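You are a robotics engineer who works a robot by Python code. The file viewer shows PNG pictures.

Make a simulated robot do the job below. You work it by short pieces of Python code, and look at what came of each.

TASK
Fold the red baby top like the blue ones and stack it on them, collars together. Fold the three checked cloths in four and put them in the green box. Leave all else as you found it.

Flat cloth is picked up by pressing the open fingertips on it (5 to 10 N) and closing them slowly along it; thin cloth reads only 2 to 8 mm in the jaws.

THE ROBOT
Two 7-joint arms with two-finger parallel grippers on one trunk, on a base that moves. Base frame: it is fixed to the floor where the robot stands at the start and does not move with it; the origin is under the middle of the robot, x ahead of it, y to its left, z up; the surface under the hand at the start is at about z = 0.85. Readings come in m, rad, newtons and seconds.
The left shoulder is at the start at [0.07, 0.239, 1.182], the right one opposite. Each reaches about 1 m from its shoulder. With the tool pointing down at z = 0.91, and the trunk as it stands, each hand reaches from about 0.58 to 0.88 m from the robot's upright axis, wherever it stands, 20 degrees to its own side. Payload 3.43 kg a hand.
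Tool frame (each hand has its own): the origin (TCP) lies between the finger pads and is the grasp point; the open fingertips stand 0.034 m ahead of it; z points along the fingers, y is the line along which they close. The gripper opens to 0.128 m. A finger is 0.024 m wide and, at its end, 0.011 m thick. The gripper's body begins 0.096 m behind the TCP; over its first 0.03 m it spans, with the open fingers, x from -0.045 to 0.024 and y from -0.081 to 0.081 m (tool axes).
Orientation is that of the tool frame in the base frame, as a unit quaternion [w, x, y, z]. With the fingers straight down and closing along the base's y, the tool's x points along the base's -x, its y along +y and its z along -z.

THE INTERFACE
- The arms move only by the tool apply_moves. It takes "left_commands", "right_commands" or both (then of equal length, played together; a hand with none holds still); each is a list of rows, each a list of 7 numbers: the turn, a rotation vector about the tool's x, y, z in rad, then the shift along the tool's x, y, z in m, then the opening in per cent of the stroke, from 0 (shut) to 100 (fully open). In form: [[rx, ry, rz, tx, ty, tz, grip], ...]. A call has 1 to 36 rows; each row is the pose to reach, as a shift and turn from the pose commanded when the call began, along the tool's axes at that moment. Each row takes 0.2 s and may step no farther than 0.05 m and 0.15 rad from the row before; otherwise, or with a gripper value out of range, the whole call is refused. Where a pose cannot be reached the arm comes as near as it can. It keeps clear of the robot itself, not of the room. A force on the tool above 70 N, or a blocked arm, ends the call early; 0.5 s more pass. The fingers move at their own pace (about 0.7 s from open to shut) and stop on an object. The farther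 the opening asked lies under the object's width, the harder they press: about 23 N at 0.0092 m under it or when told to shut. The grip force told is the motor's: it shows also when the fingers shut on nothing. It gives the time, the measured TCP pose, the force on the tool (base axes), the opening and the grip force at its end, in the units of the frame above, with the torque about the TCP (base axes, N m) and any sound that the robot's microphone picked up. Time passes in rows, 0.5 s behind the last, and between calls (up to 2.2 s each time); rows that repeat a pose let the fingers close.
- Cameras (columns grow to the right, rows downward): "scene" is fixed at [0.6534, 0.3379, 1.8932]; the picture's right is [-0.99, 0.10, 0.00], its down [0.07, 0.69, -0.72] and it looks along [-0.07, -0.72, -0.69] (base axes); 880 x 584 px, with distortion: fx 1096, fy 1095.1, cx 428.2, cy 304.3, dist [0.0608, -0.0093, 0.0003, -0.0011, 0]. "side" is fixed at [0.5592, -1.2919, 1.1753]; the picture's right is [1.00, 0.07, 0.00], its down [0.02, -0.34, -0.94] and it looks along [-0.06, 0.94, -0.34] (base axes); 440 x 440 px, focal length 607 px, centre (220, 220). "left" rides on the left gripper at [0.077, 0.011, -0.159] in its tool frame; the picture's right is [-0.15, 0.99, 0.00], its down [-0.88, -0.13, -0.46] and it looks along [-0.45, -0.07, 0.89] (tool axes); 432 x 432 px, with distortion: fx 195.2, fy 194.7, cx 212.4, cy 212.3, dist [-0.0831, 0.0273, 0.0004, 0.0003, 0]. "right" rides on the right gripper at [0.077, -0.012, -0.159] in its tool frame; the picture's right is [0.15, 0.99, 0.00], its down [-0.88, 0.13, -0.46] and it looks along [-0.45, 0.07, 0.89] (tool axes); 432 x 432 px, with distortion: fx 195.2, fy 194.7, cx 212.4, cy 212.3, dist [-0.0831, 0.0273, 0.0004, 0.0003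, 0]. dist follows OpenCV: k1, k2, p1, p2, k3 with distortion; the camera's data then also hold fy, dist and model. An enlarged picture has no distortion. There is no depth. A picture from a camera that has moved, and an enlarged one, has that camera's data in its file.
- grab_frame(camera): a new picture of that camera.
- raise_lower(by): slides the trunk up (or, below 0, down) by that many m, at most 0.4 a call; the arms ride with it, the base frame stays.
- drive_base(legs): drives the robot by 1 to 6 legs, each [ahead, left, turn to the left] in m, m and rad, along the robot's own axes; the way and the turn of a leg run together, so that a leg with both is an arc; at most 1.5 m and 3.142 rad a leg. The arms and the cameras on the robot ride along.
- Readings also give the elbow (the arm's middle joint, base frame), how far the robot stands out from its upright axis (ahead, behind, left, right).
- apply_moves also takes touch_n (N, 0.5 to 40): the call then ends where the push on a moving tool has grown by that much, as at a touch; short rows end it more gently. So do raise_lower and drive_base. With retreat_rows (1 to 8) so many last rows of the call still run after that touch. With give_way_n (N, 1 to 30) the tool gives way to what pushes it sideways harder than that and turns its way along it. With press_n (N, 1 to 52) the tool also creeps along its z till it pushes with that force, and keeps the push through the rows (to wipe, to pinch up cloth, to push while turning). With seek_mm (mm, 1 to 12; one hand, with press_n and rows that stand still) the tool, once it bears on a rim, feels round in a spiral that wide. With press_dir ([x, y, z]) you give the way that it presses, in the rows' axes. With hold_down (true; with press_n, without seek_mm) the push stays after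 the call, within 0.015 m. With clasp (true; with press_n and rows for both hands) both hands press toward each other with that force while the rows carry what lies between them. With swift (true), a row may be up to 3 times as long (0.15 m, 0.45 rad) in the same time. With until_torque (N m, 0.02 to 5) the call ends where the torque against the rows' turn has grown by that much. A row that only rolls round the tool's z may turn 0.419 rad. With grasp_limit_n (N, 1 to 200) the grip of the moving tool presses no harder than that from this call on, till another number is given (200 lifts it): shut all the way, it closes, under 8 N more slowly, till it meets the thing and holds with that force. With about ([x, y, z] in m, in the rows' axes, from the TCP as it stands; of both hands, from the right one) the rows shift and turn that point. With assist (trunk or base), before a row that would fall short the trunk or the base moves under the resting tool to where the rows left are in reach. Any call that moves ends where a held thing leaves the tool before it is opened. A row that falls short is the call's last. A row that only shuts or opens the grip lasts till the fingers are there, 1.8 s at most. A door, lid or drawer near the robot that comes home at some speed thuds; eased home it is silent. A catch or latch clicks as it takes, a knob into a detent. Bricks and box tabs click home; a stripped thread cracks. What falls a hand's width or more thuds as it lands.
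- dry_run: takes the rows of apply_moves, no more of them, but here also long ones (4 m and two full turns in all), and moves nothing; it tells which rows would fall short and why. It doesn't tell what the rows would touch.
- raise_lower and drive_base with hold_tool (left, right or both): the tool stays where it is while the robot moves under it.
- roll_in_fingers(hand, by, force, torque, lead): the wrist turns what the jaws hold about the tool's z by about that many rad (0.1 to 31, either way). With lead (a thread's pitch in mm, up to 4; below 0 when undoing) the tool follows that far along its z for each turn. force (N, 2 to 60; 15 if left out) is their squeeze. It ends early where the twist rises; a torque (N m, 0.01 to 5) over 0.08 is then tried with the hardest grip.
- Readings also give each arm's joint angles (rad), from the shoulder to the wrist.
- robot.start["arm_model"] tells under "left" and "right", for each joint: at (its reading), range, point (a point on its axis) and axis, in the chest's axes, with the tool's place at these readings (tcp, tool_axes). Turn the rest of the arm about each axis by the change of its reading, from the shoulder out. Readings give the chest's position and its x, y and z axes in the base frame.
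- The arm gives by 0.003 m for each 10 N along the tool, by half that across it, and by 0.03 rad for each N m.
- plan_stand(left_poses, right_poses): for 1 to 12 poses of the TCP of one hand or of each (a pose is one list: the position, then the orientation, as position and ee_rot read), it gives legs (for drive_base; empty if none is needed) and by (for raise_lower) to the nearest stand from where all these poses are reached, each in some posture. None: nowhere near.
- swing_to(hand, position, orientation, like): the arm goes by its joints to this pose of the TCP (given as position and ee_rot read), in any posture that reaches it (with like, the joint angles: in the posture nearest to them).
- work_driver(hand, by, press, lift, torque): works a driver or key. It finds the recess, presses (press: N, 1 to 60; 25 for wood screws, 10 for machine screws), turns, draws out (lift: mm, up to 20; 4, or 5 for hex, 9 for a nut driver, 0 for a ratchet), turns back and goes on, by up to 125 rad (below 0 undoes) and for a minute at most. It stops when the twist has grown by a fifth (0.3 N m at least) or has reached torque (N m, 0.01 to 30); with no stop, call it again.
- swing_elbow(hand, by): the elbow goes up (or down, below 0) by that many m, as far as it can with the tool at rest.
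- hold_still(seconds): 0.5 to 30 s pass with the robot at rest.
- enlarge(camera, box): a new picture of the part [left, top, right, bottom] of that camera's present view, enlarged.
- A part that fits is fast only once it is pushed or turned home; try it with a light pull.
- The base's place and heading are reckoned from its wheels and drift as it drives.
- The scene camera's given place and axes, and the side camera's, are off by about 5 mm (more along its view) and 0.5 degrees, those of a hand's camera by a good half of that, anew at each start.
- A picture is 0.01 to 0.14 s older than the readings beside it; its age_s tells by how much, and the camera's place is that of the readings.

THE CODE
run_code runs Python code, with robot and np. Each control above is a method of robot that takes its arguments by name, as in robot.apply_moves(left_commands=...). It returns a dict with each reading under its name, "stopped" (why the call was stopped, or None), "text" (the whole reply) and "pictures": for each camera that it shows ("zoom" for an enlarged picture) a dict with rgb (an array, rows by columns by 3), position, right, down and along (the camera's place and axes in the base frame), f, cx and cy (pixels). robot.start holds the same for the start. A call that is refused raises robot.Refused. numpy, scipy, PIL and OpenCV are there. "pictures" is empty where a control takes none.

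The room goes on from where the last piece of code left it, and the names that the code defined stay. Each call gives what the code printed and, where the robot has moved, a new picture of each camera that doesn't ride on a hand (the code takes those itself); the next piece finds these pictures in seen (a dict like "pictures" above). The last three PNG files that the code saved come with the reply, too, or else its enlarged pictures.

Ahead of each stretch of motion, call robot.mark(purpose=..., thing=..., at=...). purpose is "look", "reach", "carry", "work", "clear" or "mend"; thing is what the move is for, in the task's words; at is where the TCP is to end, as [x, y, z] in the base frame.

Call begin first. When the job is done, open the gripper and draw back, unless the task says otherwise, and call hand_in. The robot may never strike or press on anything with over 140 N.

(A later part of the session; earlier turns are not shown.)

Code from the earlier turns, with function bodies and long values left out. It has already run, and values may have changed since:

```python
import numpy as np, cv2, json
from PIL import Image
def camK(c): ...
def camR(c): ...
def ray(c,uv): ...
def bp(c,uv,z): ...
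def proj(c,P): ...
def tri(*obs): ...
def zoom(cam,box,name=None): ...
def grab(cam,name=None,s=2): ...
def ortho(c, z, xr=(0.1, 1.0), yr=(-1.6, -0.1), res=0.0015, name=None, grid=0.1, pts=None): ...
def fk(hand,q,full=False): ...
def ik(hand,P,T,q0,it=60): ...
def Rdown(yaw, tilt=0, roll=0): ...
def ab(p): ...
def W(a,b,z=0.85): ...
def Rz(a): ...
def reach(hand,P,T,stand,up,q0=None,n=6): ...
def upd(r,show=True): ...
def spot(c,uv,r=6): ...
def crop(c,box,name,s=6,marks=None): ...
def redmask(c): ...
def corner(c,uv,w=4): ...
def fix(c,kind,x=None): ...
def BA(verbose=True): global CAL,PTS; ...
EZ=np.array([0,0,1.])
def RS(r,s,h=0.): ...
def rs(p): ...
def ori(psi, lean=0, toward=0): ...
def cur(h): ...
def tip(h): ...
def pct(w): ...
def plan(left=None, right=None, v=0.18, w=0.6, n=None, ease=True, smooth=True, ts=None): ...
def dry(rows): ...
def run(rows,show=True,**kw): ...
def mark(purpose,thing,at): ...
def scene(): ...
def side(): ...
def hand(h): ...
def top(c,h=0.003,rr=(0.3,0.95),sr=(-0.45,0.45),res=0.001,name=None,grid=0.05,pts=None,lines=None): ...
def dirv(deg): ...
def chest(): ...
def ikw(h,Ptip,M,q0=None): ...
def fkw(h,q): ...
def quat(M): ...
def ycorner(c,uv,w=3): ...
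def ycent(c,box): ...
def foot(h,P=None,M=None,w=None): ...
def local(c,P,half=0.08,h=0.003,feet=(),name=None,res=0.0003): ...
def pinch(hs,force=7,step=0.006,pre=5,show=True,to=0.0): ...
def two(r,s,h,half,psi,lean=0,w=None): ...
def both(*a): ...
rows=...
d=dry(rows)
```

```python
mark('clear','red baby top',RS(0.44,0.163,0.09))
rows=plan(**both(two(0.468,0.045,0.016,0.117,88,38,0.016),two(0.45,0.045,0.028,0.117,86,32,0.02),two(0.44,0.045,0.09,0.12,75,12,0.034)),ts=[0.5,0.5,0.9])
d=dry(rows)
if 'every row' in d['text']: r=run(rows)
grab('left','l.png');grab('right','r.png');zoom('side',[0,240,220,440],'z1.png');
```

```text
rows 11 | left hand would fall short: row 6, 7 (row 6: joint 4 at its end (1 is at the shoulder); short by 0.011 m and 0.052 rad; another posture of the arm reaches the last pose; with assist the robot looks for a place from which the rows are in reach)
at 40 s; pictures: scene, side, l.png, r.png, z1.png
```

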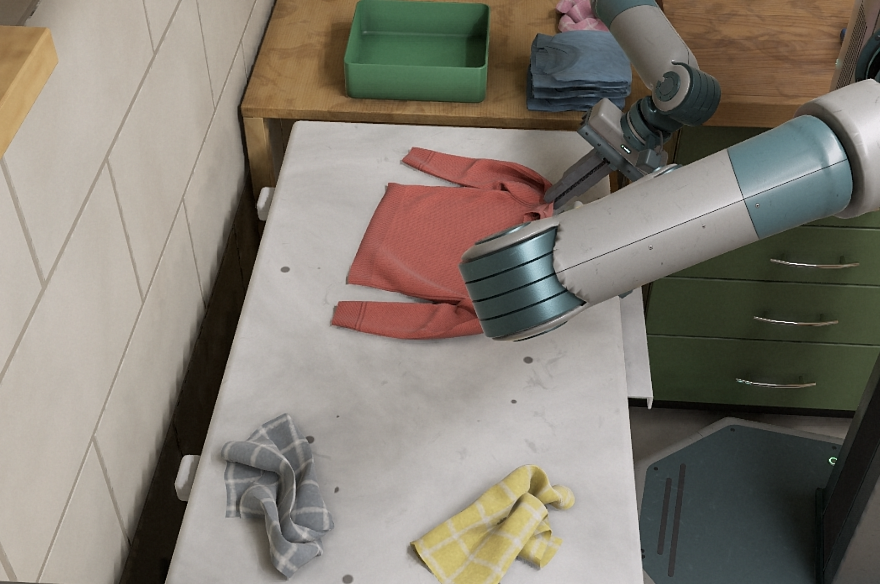

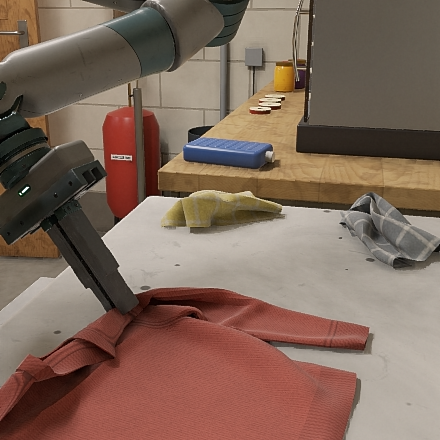

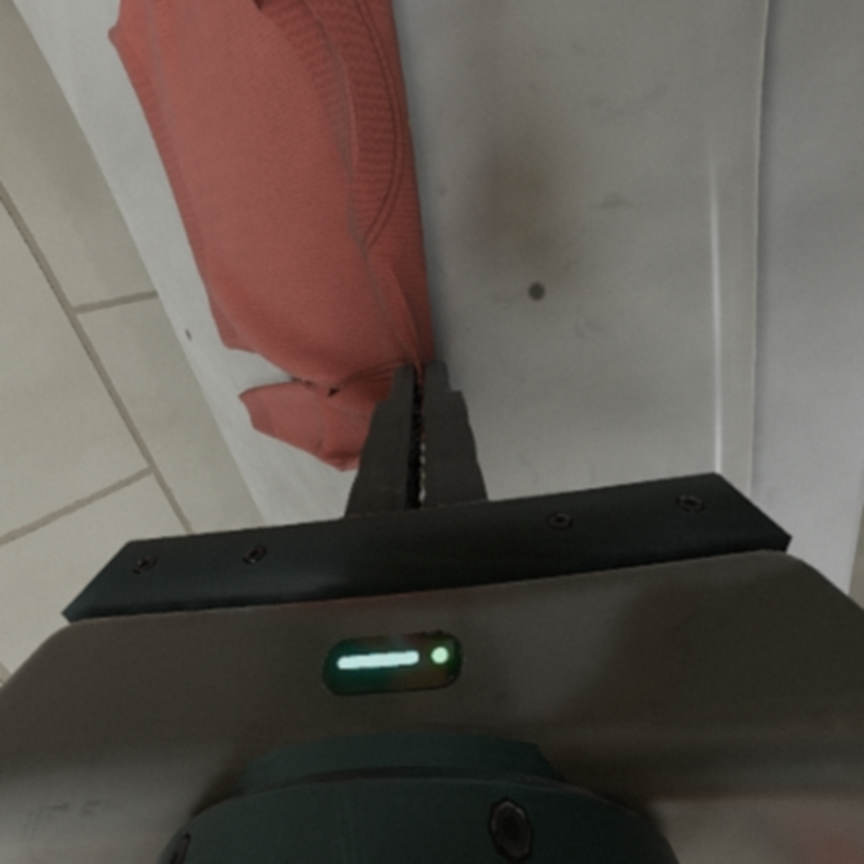

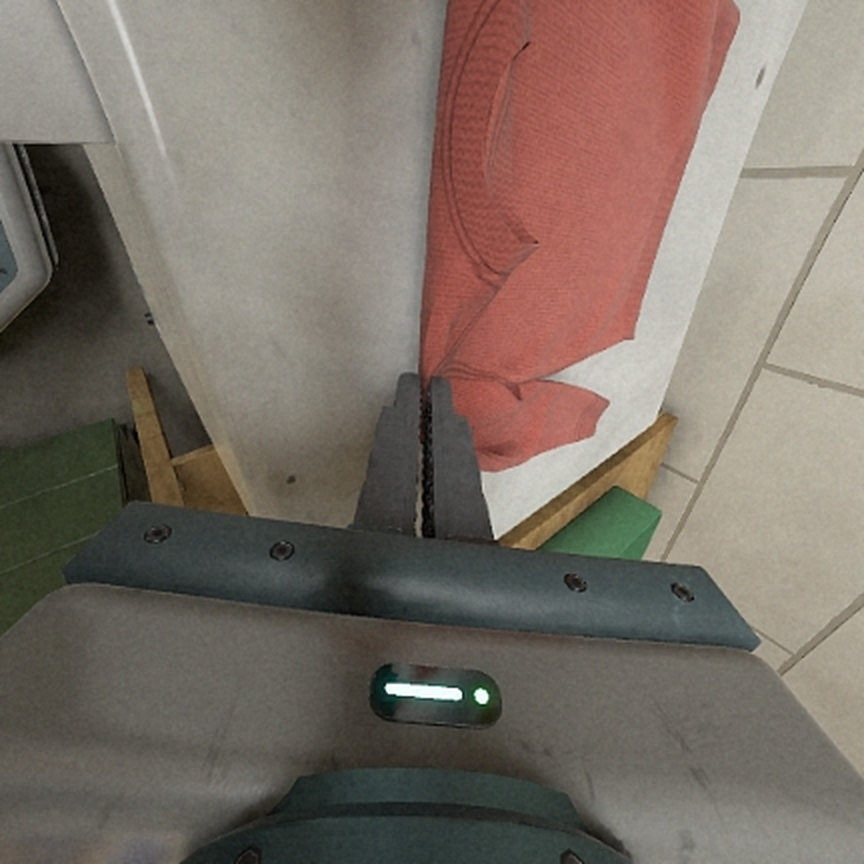

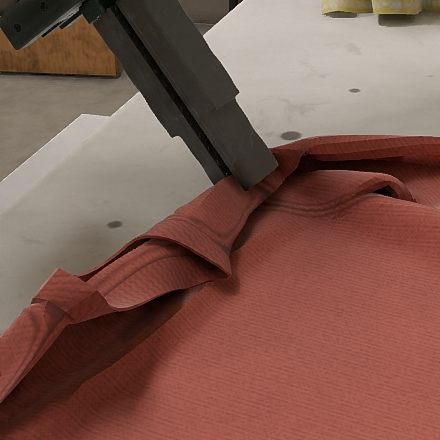

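```python
rows=plan(**both(two(0.468,0.045,0.015,0.117,88,35,0.016),two(0.447,0.045,0.022,0.117,86,22,0.02),two(0.44,0.045,0.09,0.122,72,0,0.034)),ts=[0.5,0.6,0.9])
d=dry(rows)
if 'every row' in d['text']: r=run(rows)
grab('left','l.png');grab('right','r.png');zoom('side',[0,240,220,440],'z1.png');
```

```text
rows 12 | every row is in reach
t 43.8 stop:None
  left [ 0.4055 -0.708   0.9722] F [ 0.1 -0.4 -0.8] w 0.0339 gf 0.1 q [ 1.62  0.71 -1.88  2.3  -1.73  1.34  0.35]
  right [ 0.3237 -0.9379  0.9724] F [ 0.1  0.4 -0.2] w 0.0331 gf 0.0 q [ 1.37  0.5  -1.57  2.22 -1.77  1.6   0.47]
  tip left [0.4411 0.1666 0.0897]
  tip right [ 0.4401 -0.0774  0.0899]
at 44 s; pictures: scene, side, l.png, r.png, z1.png
```

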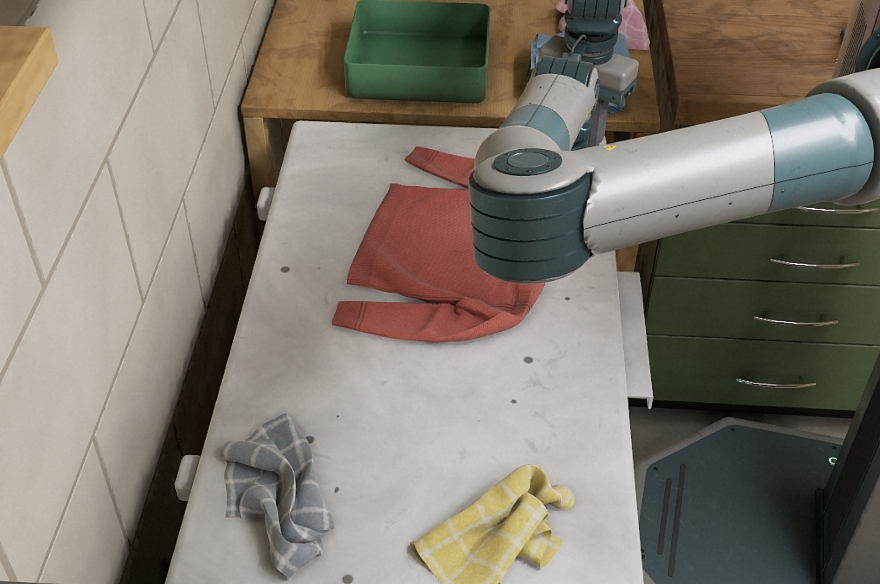

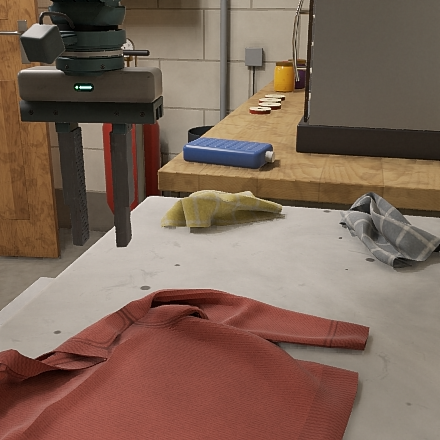

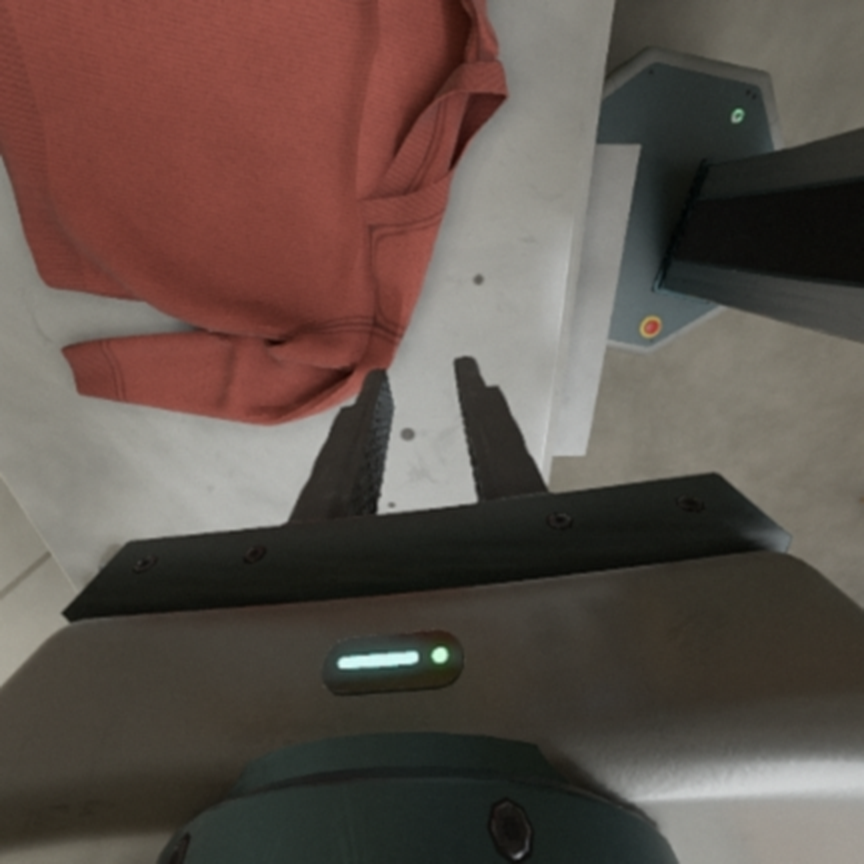

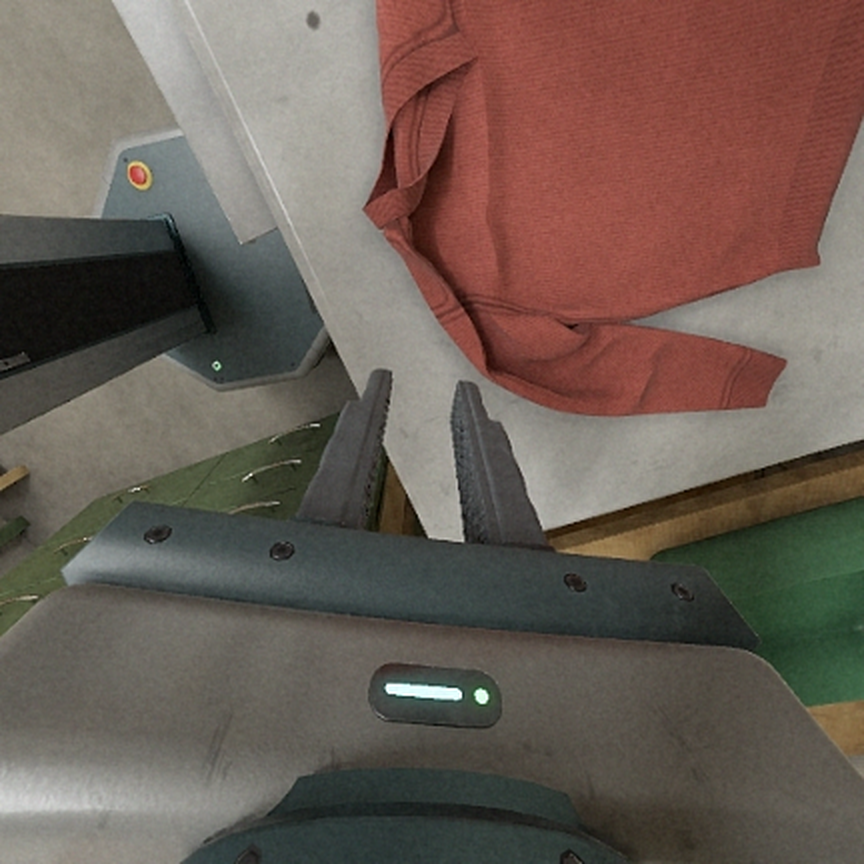

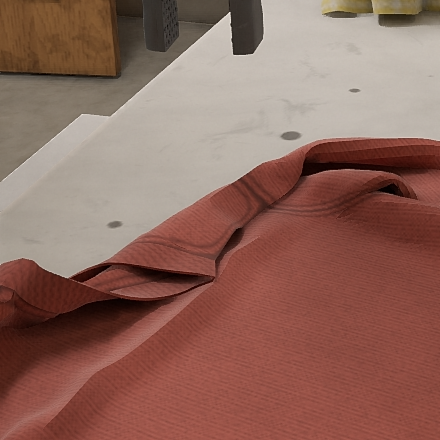

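```python
Lx=hand('left');Rx=hand('right');Sx=scene();Dx=side()
top(Lx,0.008,rr=(0.36,0.76),sr=(-0.2,0.3),res=0.0006,name='a.png');top(Rx,0.008,rr=(0.36,0.76),sr=(-0.2,0.3),res=0.0006,name='b.png')
for n,a,b,c in [('tipL',(358,200),(477,57),(108,380)),('tipR',(502,62),(385,232),None)]:
    X,e=tri((Lx,np.array(a)/2),(Rx,np.array(b)/2));print(n,rs(X),e)
zoom('left',[140,0,290,200],'z1.png');
```

```text
tipL [0.4966 0.0824 0.014 ] [0.0006, 0.0006]
tipR [0.4286 0.0037 0.0202] [0.002, 0.002]
at 44 s; pictures: a.png, b.png, z1.png
```

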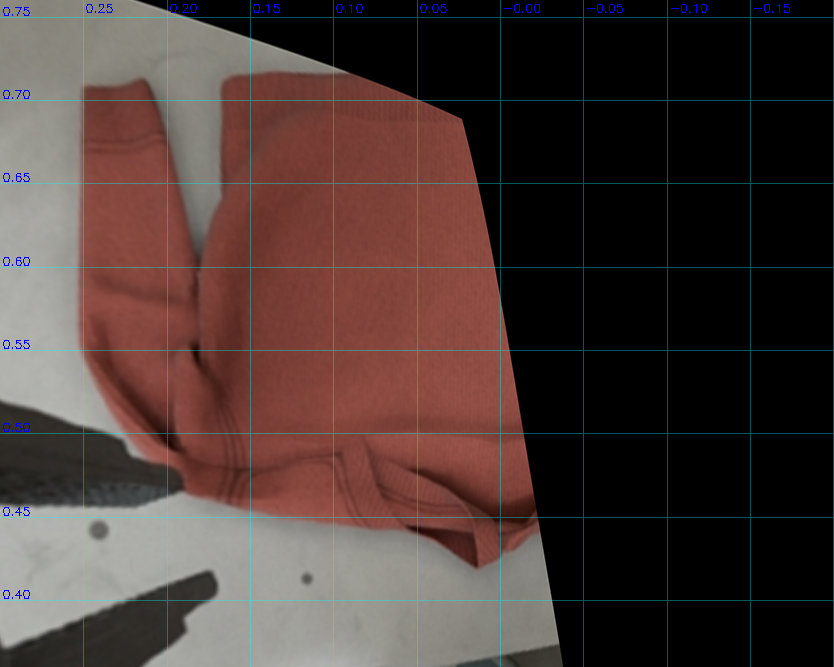

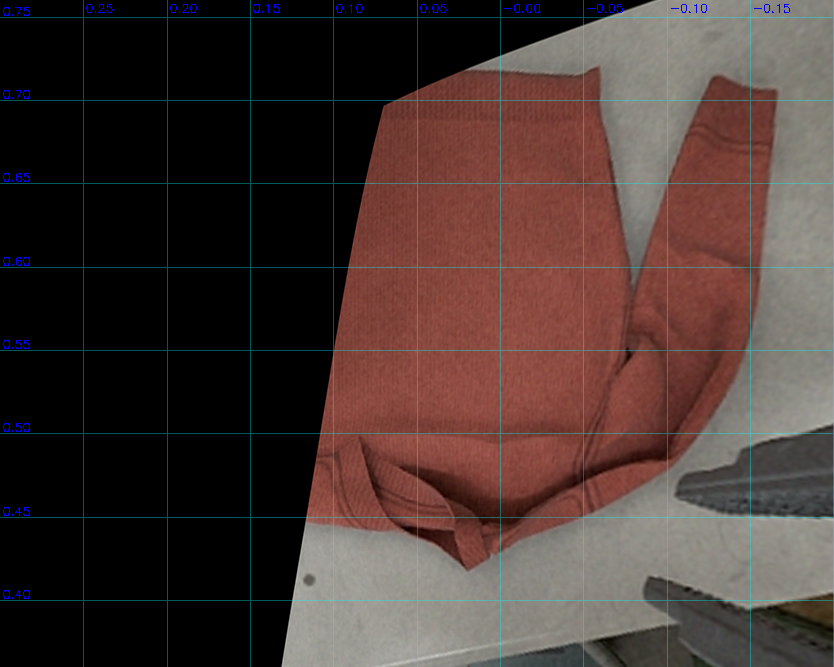

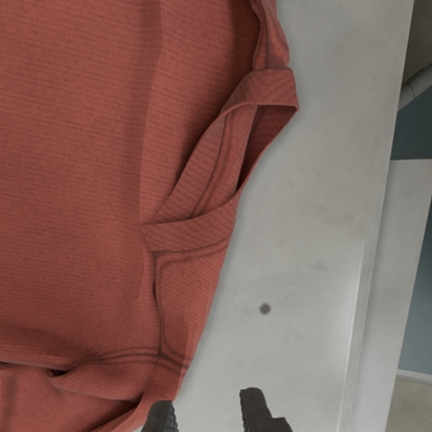

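```python
rows=plan(left=[(RS(0.58,0.24,0.10),ori(-40),0.03),(RS(0.69,0.22,0.08),ori(-10),0.03),(RS(0.70,0.20,0.06),ori(0),0.03)],
          right=[(RS(0.48,-0.02,0.08),ori(60),0.03),(RS(0.525,0.085,0.04),ori(40),0.026),(RS(0.525,0.098,0.0075),ori(35),0.026)],v=0.16)
d=dry(rows)
if 'every row' in d['text']:
    mark('mend','red baby top collar',RS(0.525,0.098,0.0075)); r=run(rows)
    rows=plan(right=[(RS(0.47,0.098,0.0075),),(RS(0.41,0.098,0.008),),(RS(0.395,0.11,0.04),),(RS(0.45,0.17,0.07),ori(30),0.034)],v=0.09)
    d=dry(rows)
    if 'every row' in d['text']:
        mark('mend','red baby top collar',RS(0.45,0.17,0.07)); r=run(rows)
grab('left','l.png');grab('right','r.png');zoom('side',[0,240,220,440],'z1.png');
```

```text
rows 13 | every row is in reach
t 48.3 stop:None
  left [ 0.6611 -0.7625  0.942 ] F [ 0.1 -0.1 -0.3] w 0.0308 gf 0.0 q [ 1.56  0.52 -1.84  1.38 -1.52  1.3   0.85]
  right [ 0.4625 -0.8013  0.8893] F [0.  0.4 0. ] w 0.0269 gf 0.2 q [ 1.25  0.07 -1.58  1.6  -1.89  1.55  0.93]
  tip left [0.7002 0.1998 0.0595]
  tip right [0.5258 0.0974 0.0068]
rows 15 | every row is in reach
t 51.9 stop:None
  left [ 0.6609 -0.7625  0.9421] F [ 0.4 -0.4 -0.2] w 0.0308 gf 0.0 q [ 1.56  0.52 -1.84  1.38 -1.52  1.3   0.85]
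  right [ 0.4151 -0.708   0.9524] F [-1.2  0.3  0. ] w 0.0331 gf 0.1 q [ 1.29 -0.1  -1.52  1.68 -1.85  1.68  1.24]
  tip right [0.4502 0.1697 0.0699]
at 52 s; pictures: scene, side, l.png, r.png, z1.png
```

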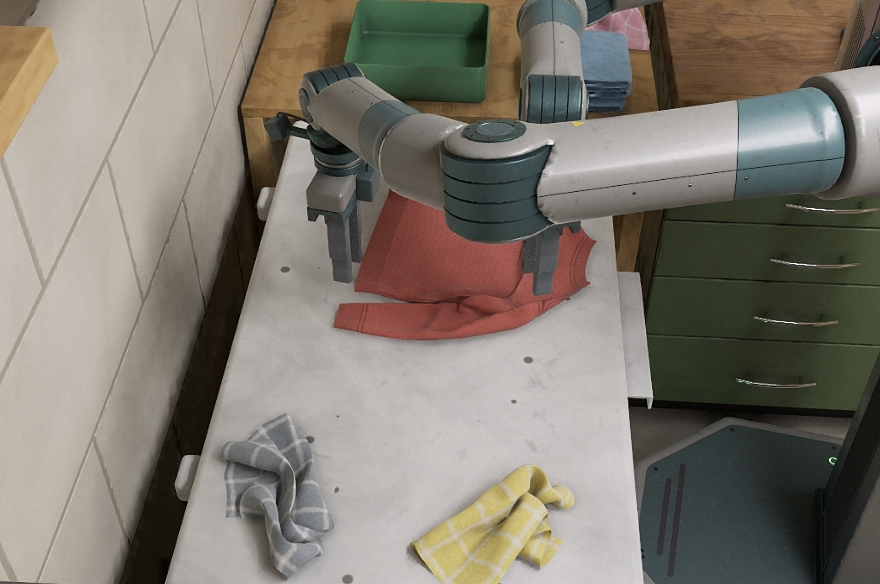

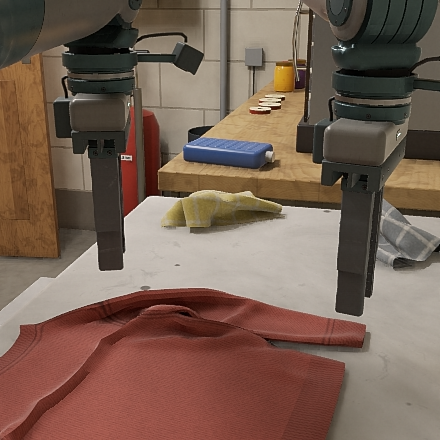

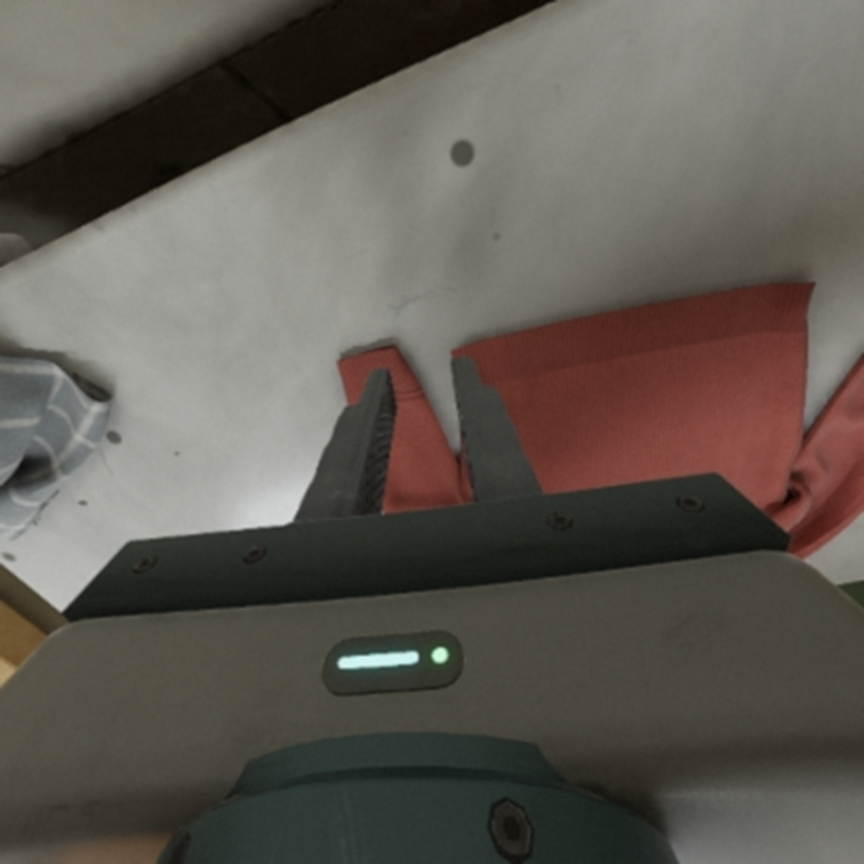

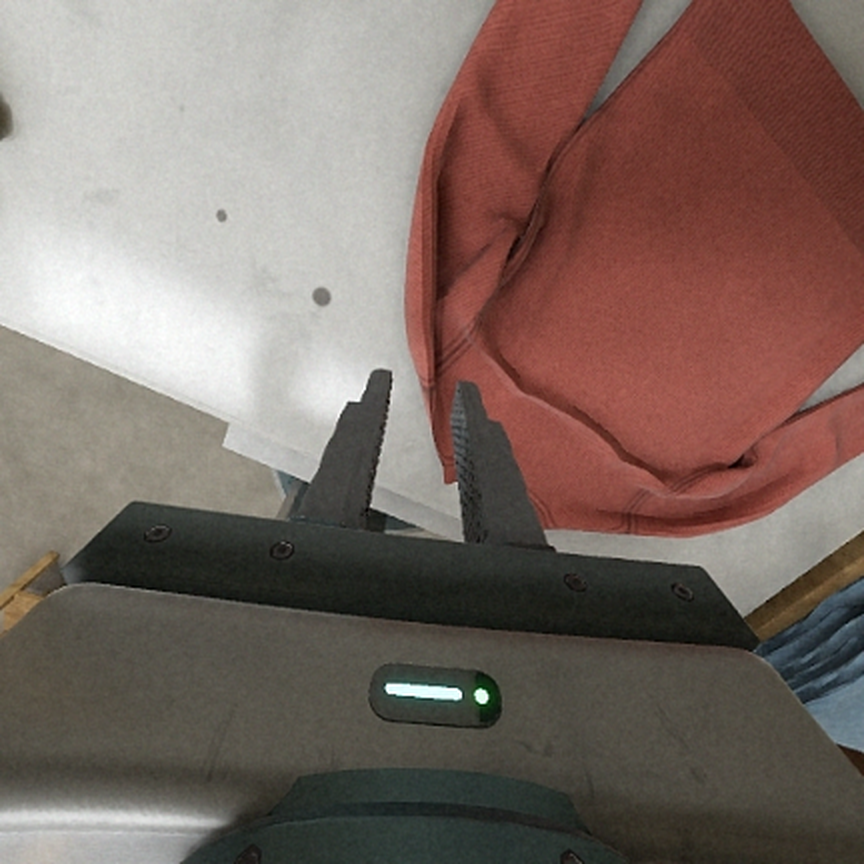

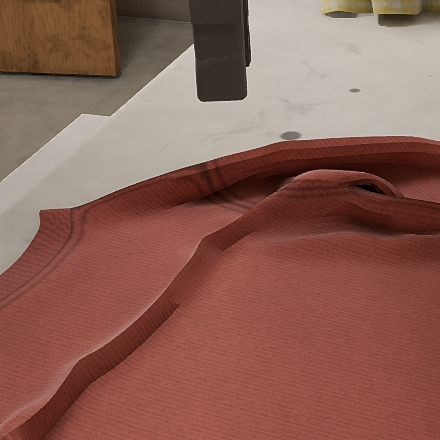

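```python
Lx=hand('left');Rx=hand('right');Sx=scene();Dx=side()
top(Lx,0.005,rr=(0.36,0.76),sr=(-0.2,0.3),res=0.0006,name='a.png');top(Rx,0.008,rr=(0.36,0.76),sr=(-0.2,0.3),res=0.0006,name='b.png');top(Sx,0.005,rr=(0.36,0.76),sr=(-0.2,0.3),res=0.0006,name='c.png');
```

```text
at 52 s; pictures: a.png, b.png, c.png
```

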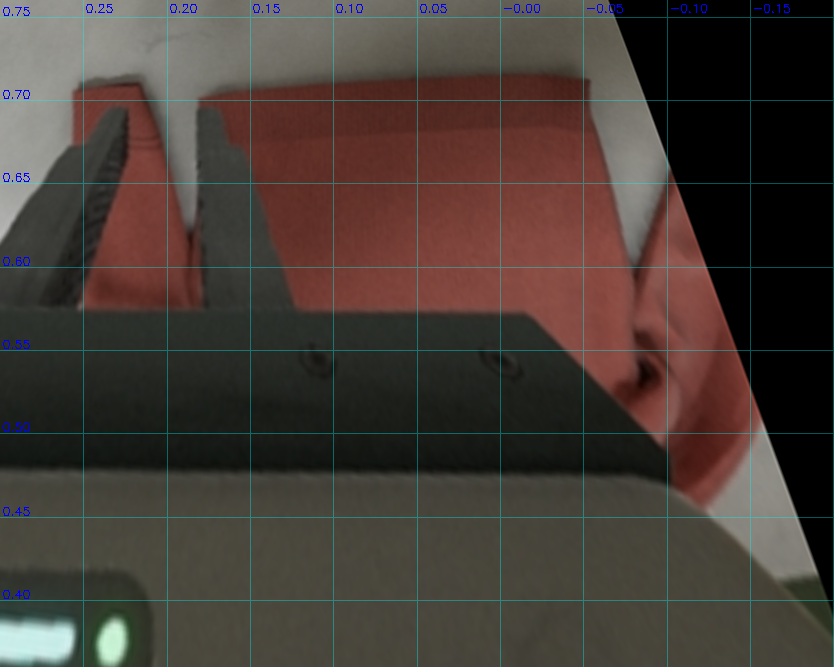

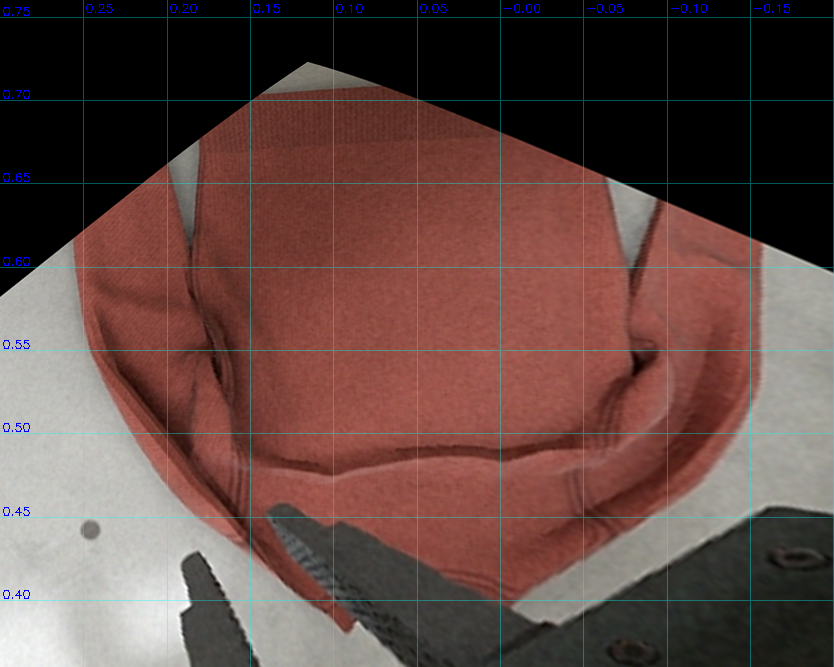

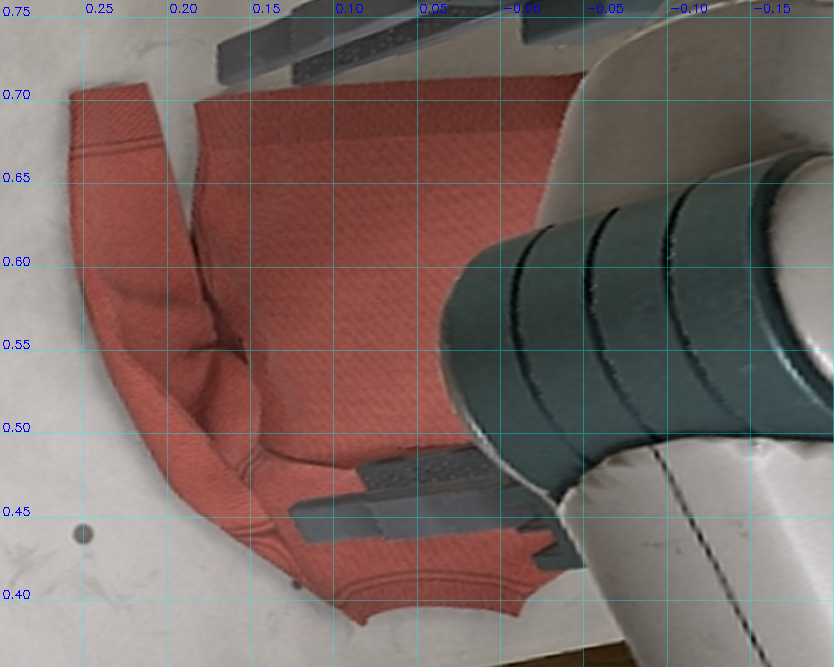

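```python
pL=RS(0.683,0.1595);pR=RS(0.488,0.202)
rows=plan(left=[(pL+0.035*EZ,ori(2),0.030),(pL+0.008*EZ,)],right=[(pR+0.045*EZ,ori(28),0.036),(pR+0.009*EZ,)],v=0.1)
d=dry(rows)
if 'every row' in d['text']:
    mark('reach','red baby top left side',pL); r=run(rows)
Lx=hand('left');Rx=hand('right')
Image.fromarray(np.hstack([local(Lx,pL,feet=foot('left'),h=0.005),local(Rx,pR,feet=foot('right'),h=0.008)])).save('a.png')
zoom('right',[150,120,280,250],'z2.png');zoom('scene',[420,270,560,360],'z1.png');
```

```text
rows 7 | every row is in reach
t 54.1 stop:None
  left [ 0.6315 -0.7945  0.8897] F [ 0.  -0.9 -0.6] w 0.0281 gf 0.1 q [ 1.49  0.45 -1.86  1.39 -1.59  1.24  0.99]
  right [ 0.4612 -0.6891  0.8922] F [-0.2 -0.2 -0.3] w 0.0363 gf 0.1 q [ 1.23 -0.17 -1.58  1.43 -1.91  1.57  1.1 ]
  tip left [0.6829 0.16   0.0072]
  tip right [0.4872 0.203  0.0097]
at 54 s; pictures: scene, side, a.png, z2.png, z1.png
```

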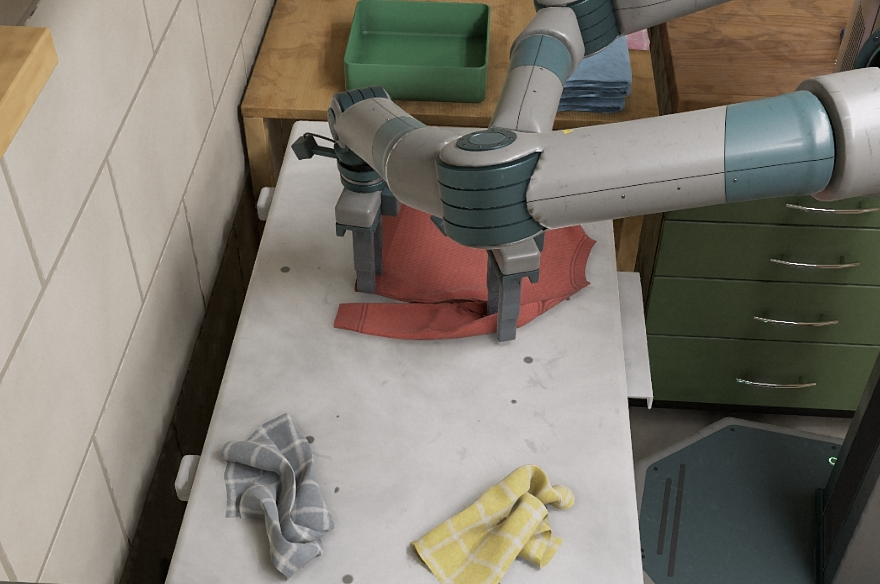

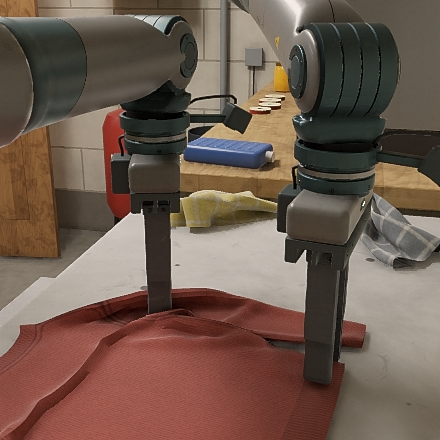

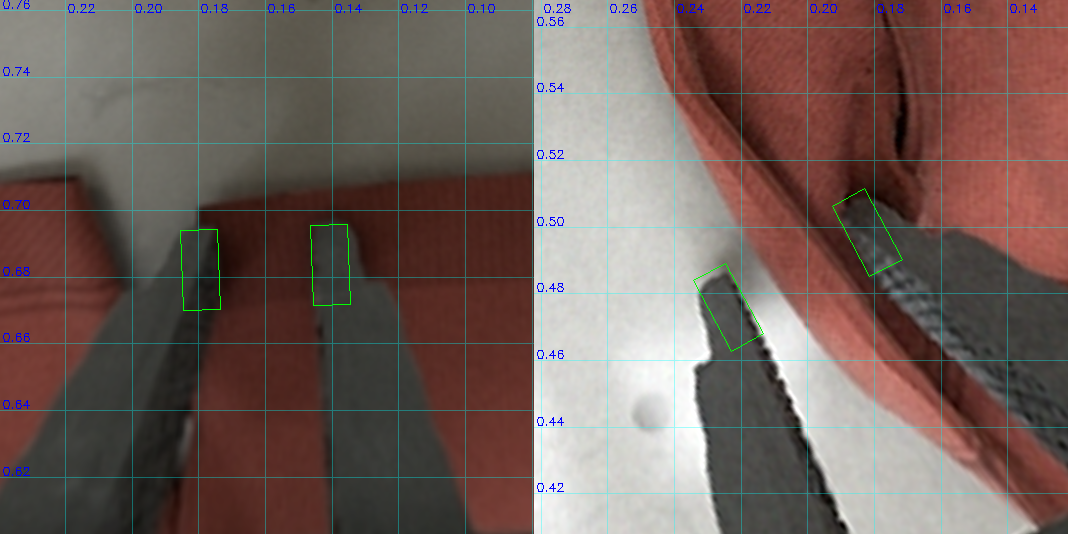

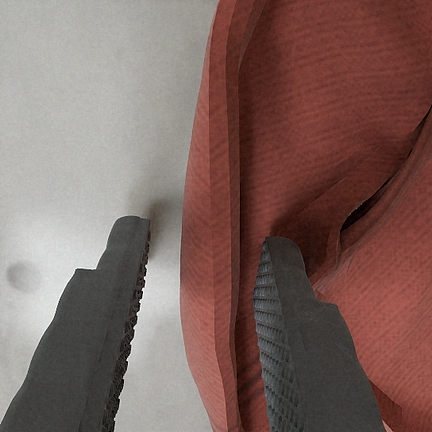

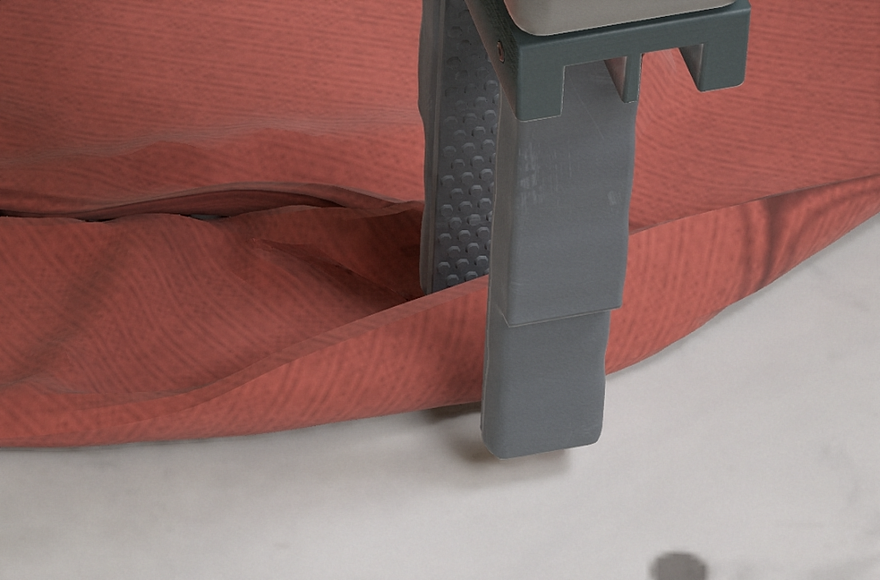

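```python
mark('work','red baby top left side',pL)
r=pinch(['left','right'],force=6,step=0.008,pre=4)
zoom('left',[150,130,280,260],'z1.png');zoom('right',[150,130,280,260],'z2.png');zoom('scene',[320,250,440,340],'z3.png');
```

```text
t 57.1 stop:None
  left [ 0.6315 -0.7957  0.8865] F [ 0.6 -0.5  5.6] w 0.0035 gf 19.7 q [ 1.48  0.45 -1.86  1.38 -1.6   1.23  0.98]
  right [ 0.4616 -0.6896  0.8865] F [-0.8 -1.5  7.5] w 0.0031 gf 22.7 q [ 1.22 -0.17 -1.58  1.42 -1.92  1.56  1.11]
  tip left [0.6834 0.1589 0.004 ]
  tip right [0.4878 0.2027 0.004 ]
at 57 s; pictures: scene, side, z1.png, z2.png, z3.png
```

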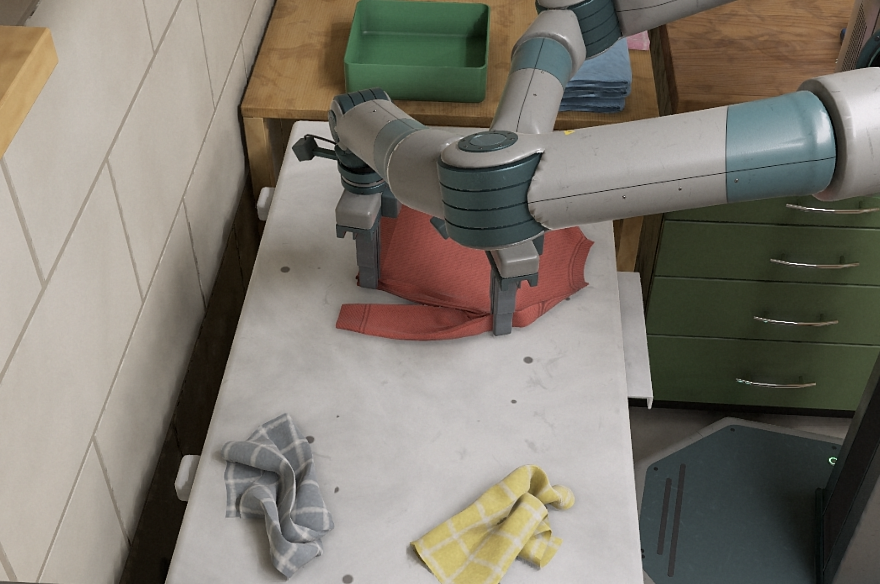

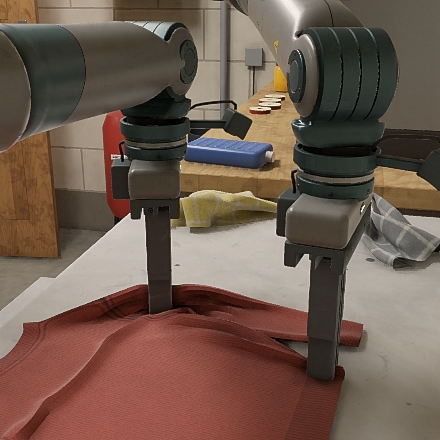

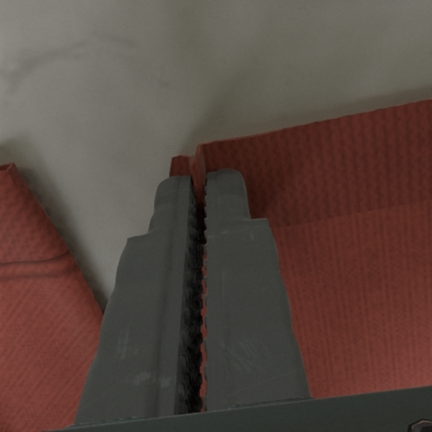

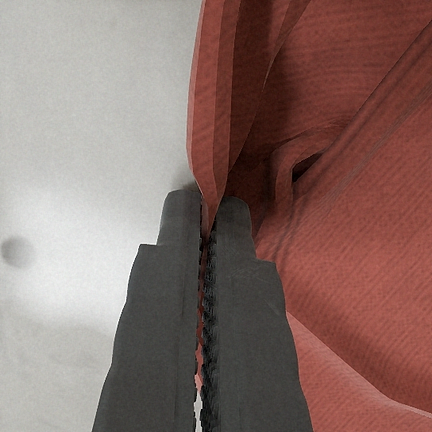

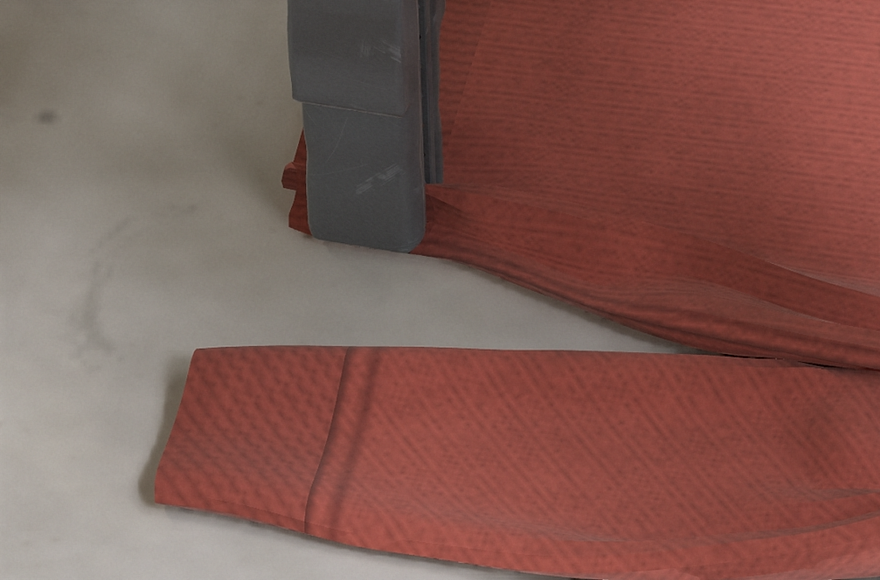

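```python
rows=plan(left=[(RS(0.684,0.154,0.022),ori(2,4,90)),(RS(0.686,0.135,0.032),ori(0,12,90)),(RS(0.688,0.112,0.018),ori(-4,25,90))],
          right=[(RS(0.488,0.186,0.048),ori(20,4,90)),(RS(0.492,0.125,0.078),ori(0,12,90)),(RS(0.498,0.052,0.034),ori(-24,25,90))],v=0.09)
d=dry(rows)
if 'every row' in d['text']:
    mark('work','red baby top left side',RS(0.688,0.112,0.018)); r=run(rows)
grab('left','l.png');grab('right','r.png');zoom('scene',[320,170,600,355],'z3.png');
```

```text
rows 13 | every row is in reach
t 60.9 stop:None
  left [ 0.6155 -0.8548  0.8949] F [ 0.5 -1.1 -2.4] w 0.0035 gf 20.0 q [ 1.52  0.09 -2.    1.14 -1.65  1.53  1.01]
  right [ 0.4171 -0.8492  0.9108] F [-0.6 -0.5  0.1] w 0.0031 gf 22.7 q [ 0.99  0.42 -1.28  1.96 -1.98  1.36  1.83]
  tip left [0.6877 0.112  0.0156]
  tip right [0.4987 0.0516 0.0315]
at 61 s; pictures: scene, side, l.png, r.png, z3.png
```

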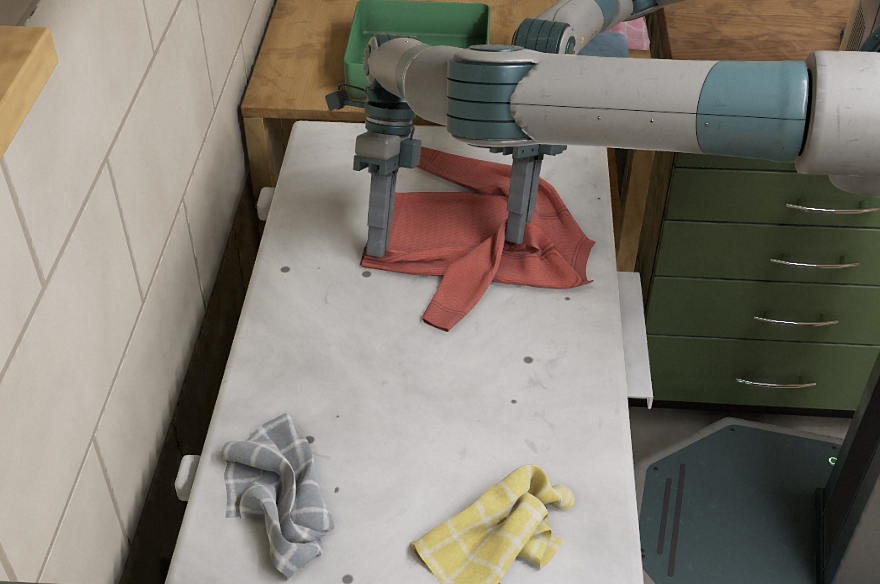

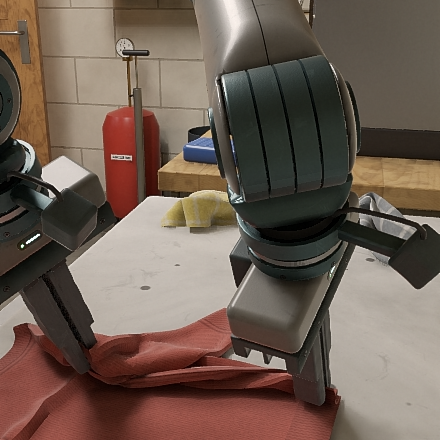

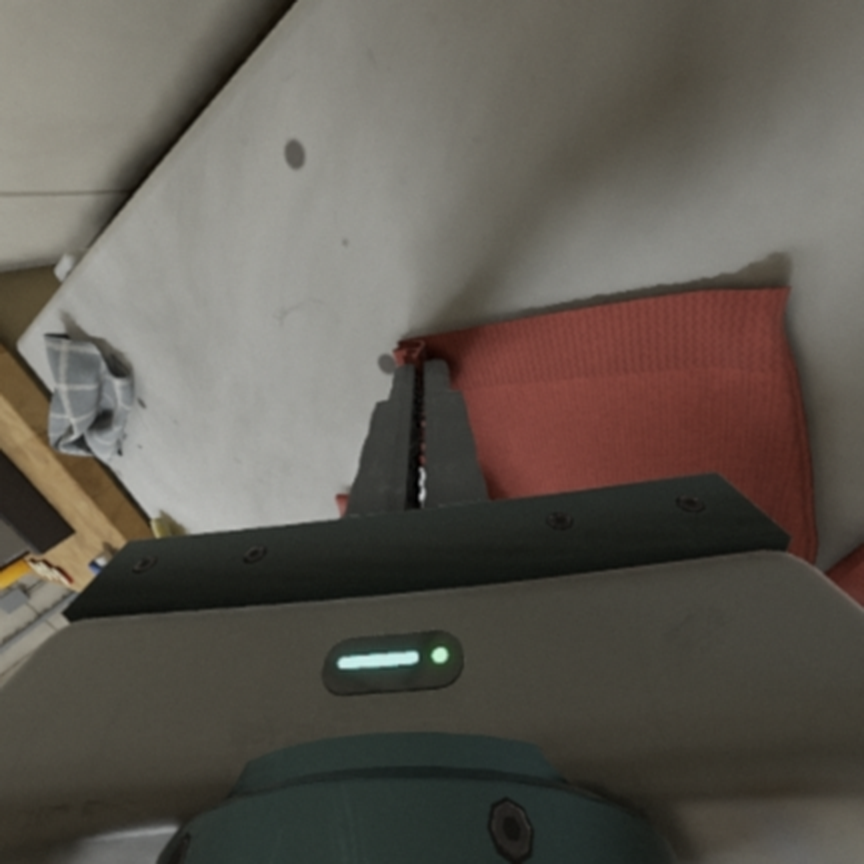

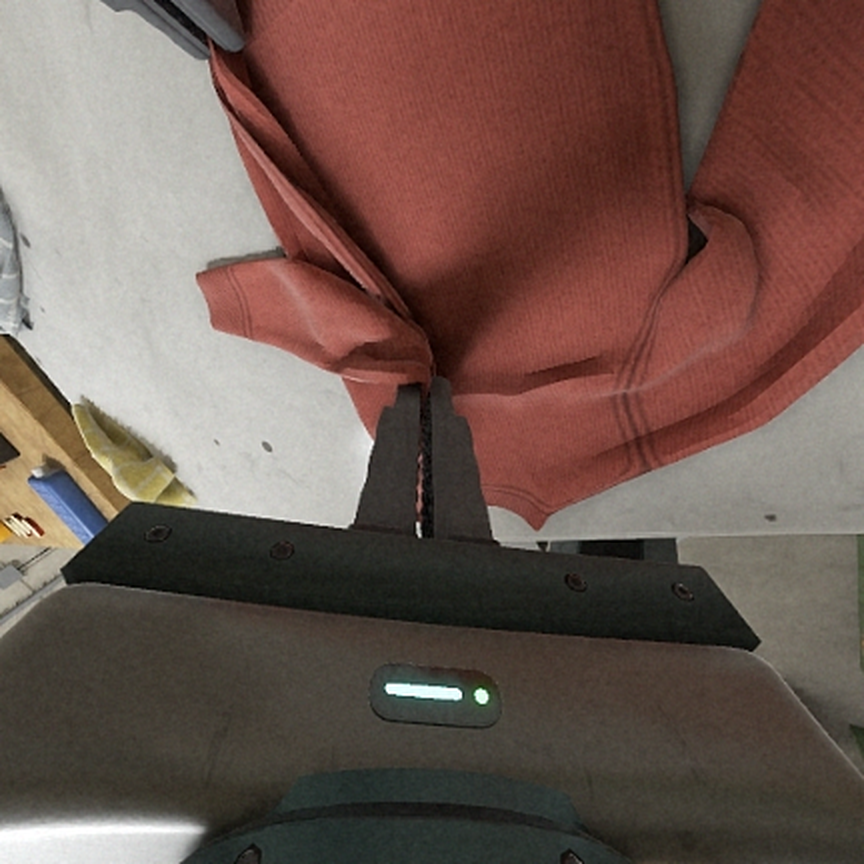

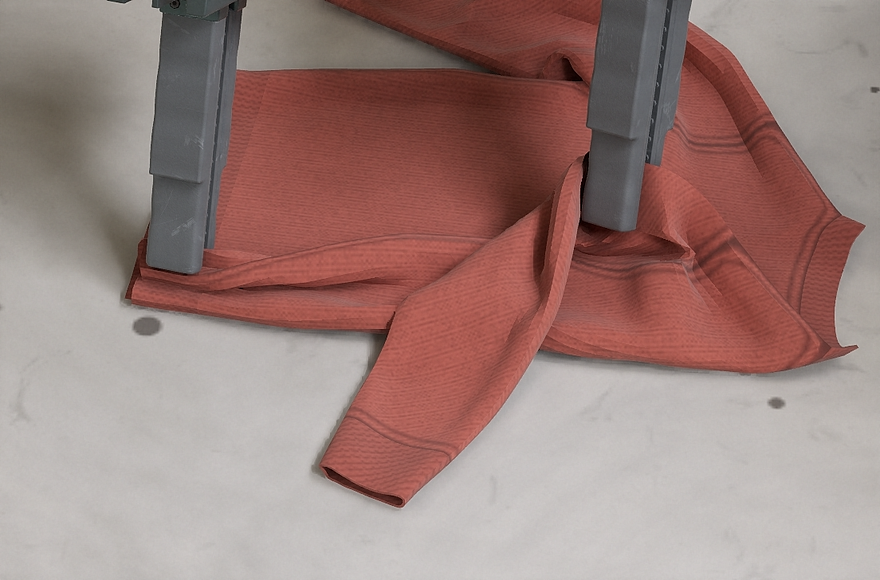

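```python
Lx=hand('left');Rx=hand('right');Sx=scene();Dx=side()
top(Sx,0.006,rr=(0.36,0.76),sr=(-0.2,0.3),res=0.0006,name='c.png');top(Rx,0.006,rr=(0.36,0.76),sr=(-0.2,0.3),res=0.0006,name='b.png');zoom('left',[170,140,250,220],'z1.png');
```

```text
at 61 s; pictures: c.png, b.png, z1.png
```

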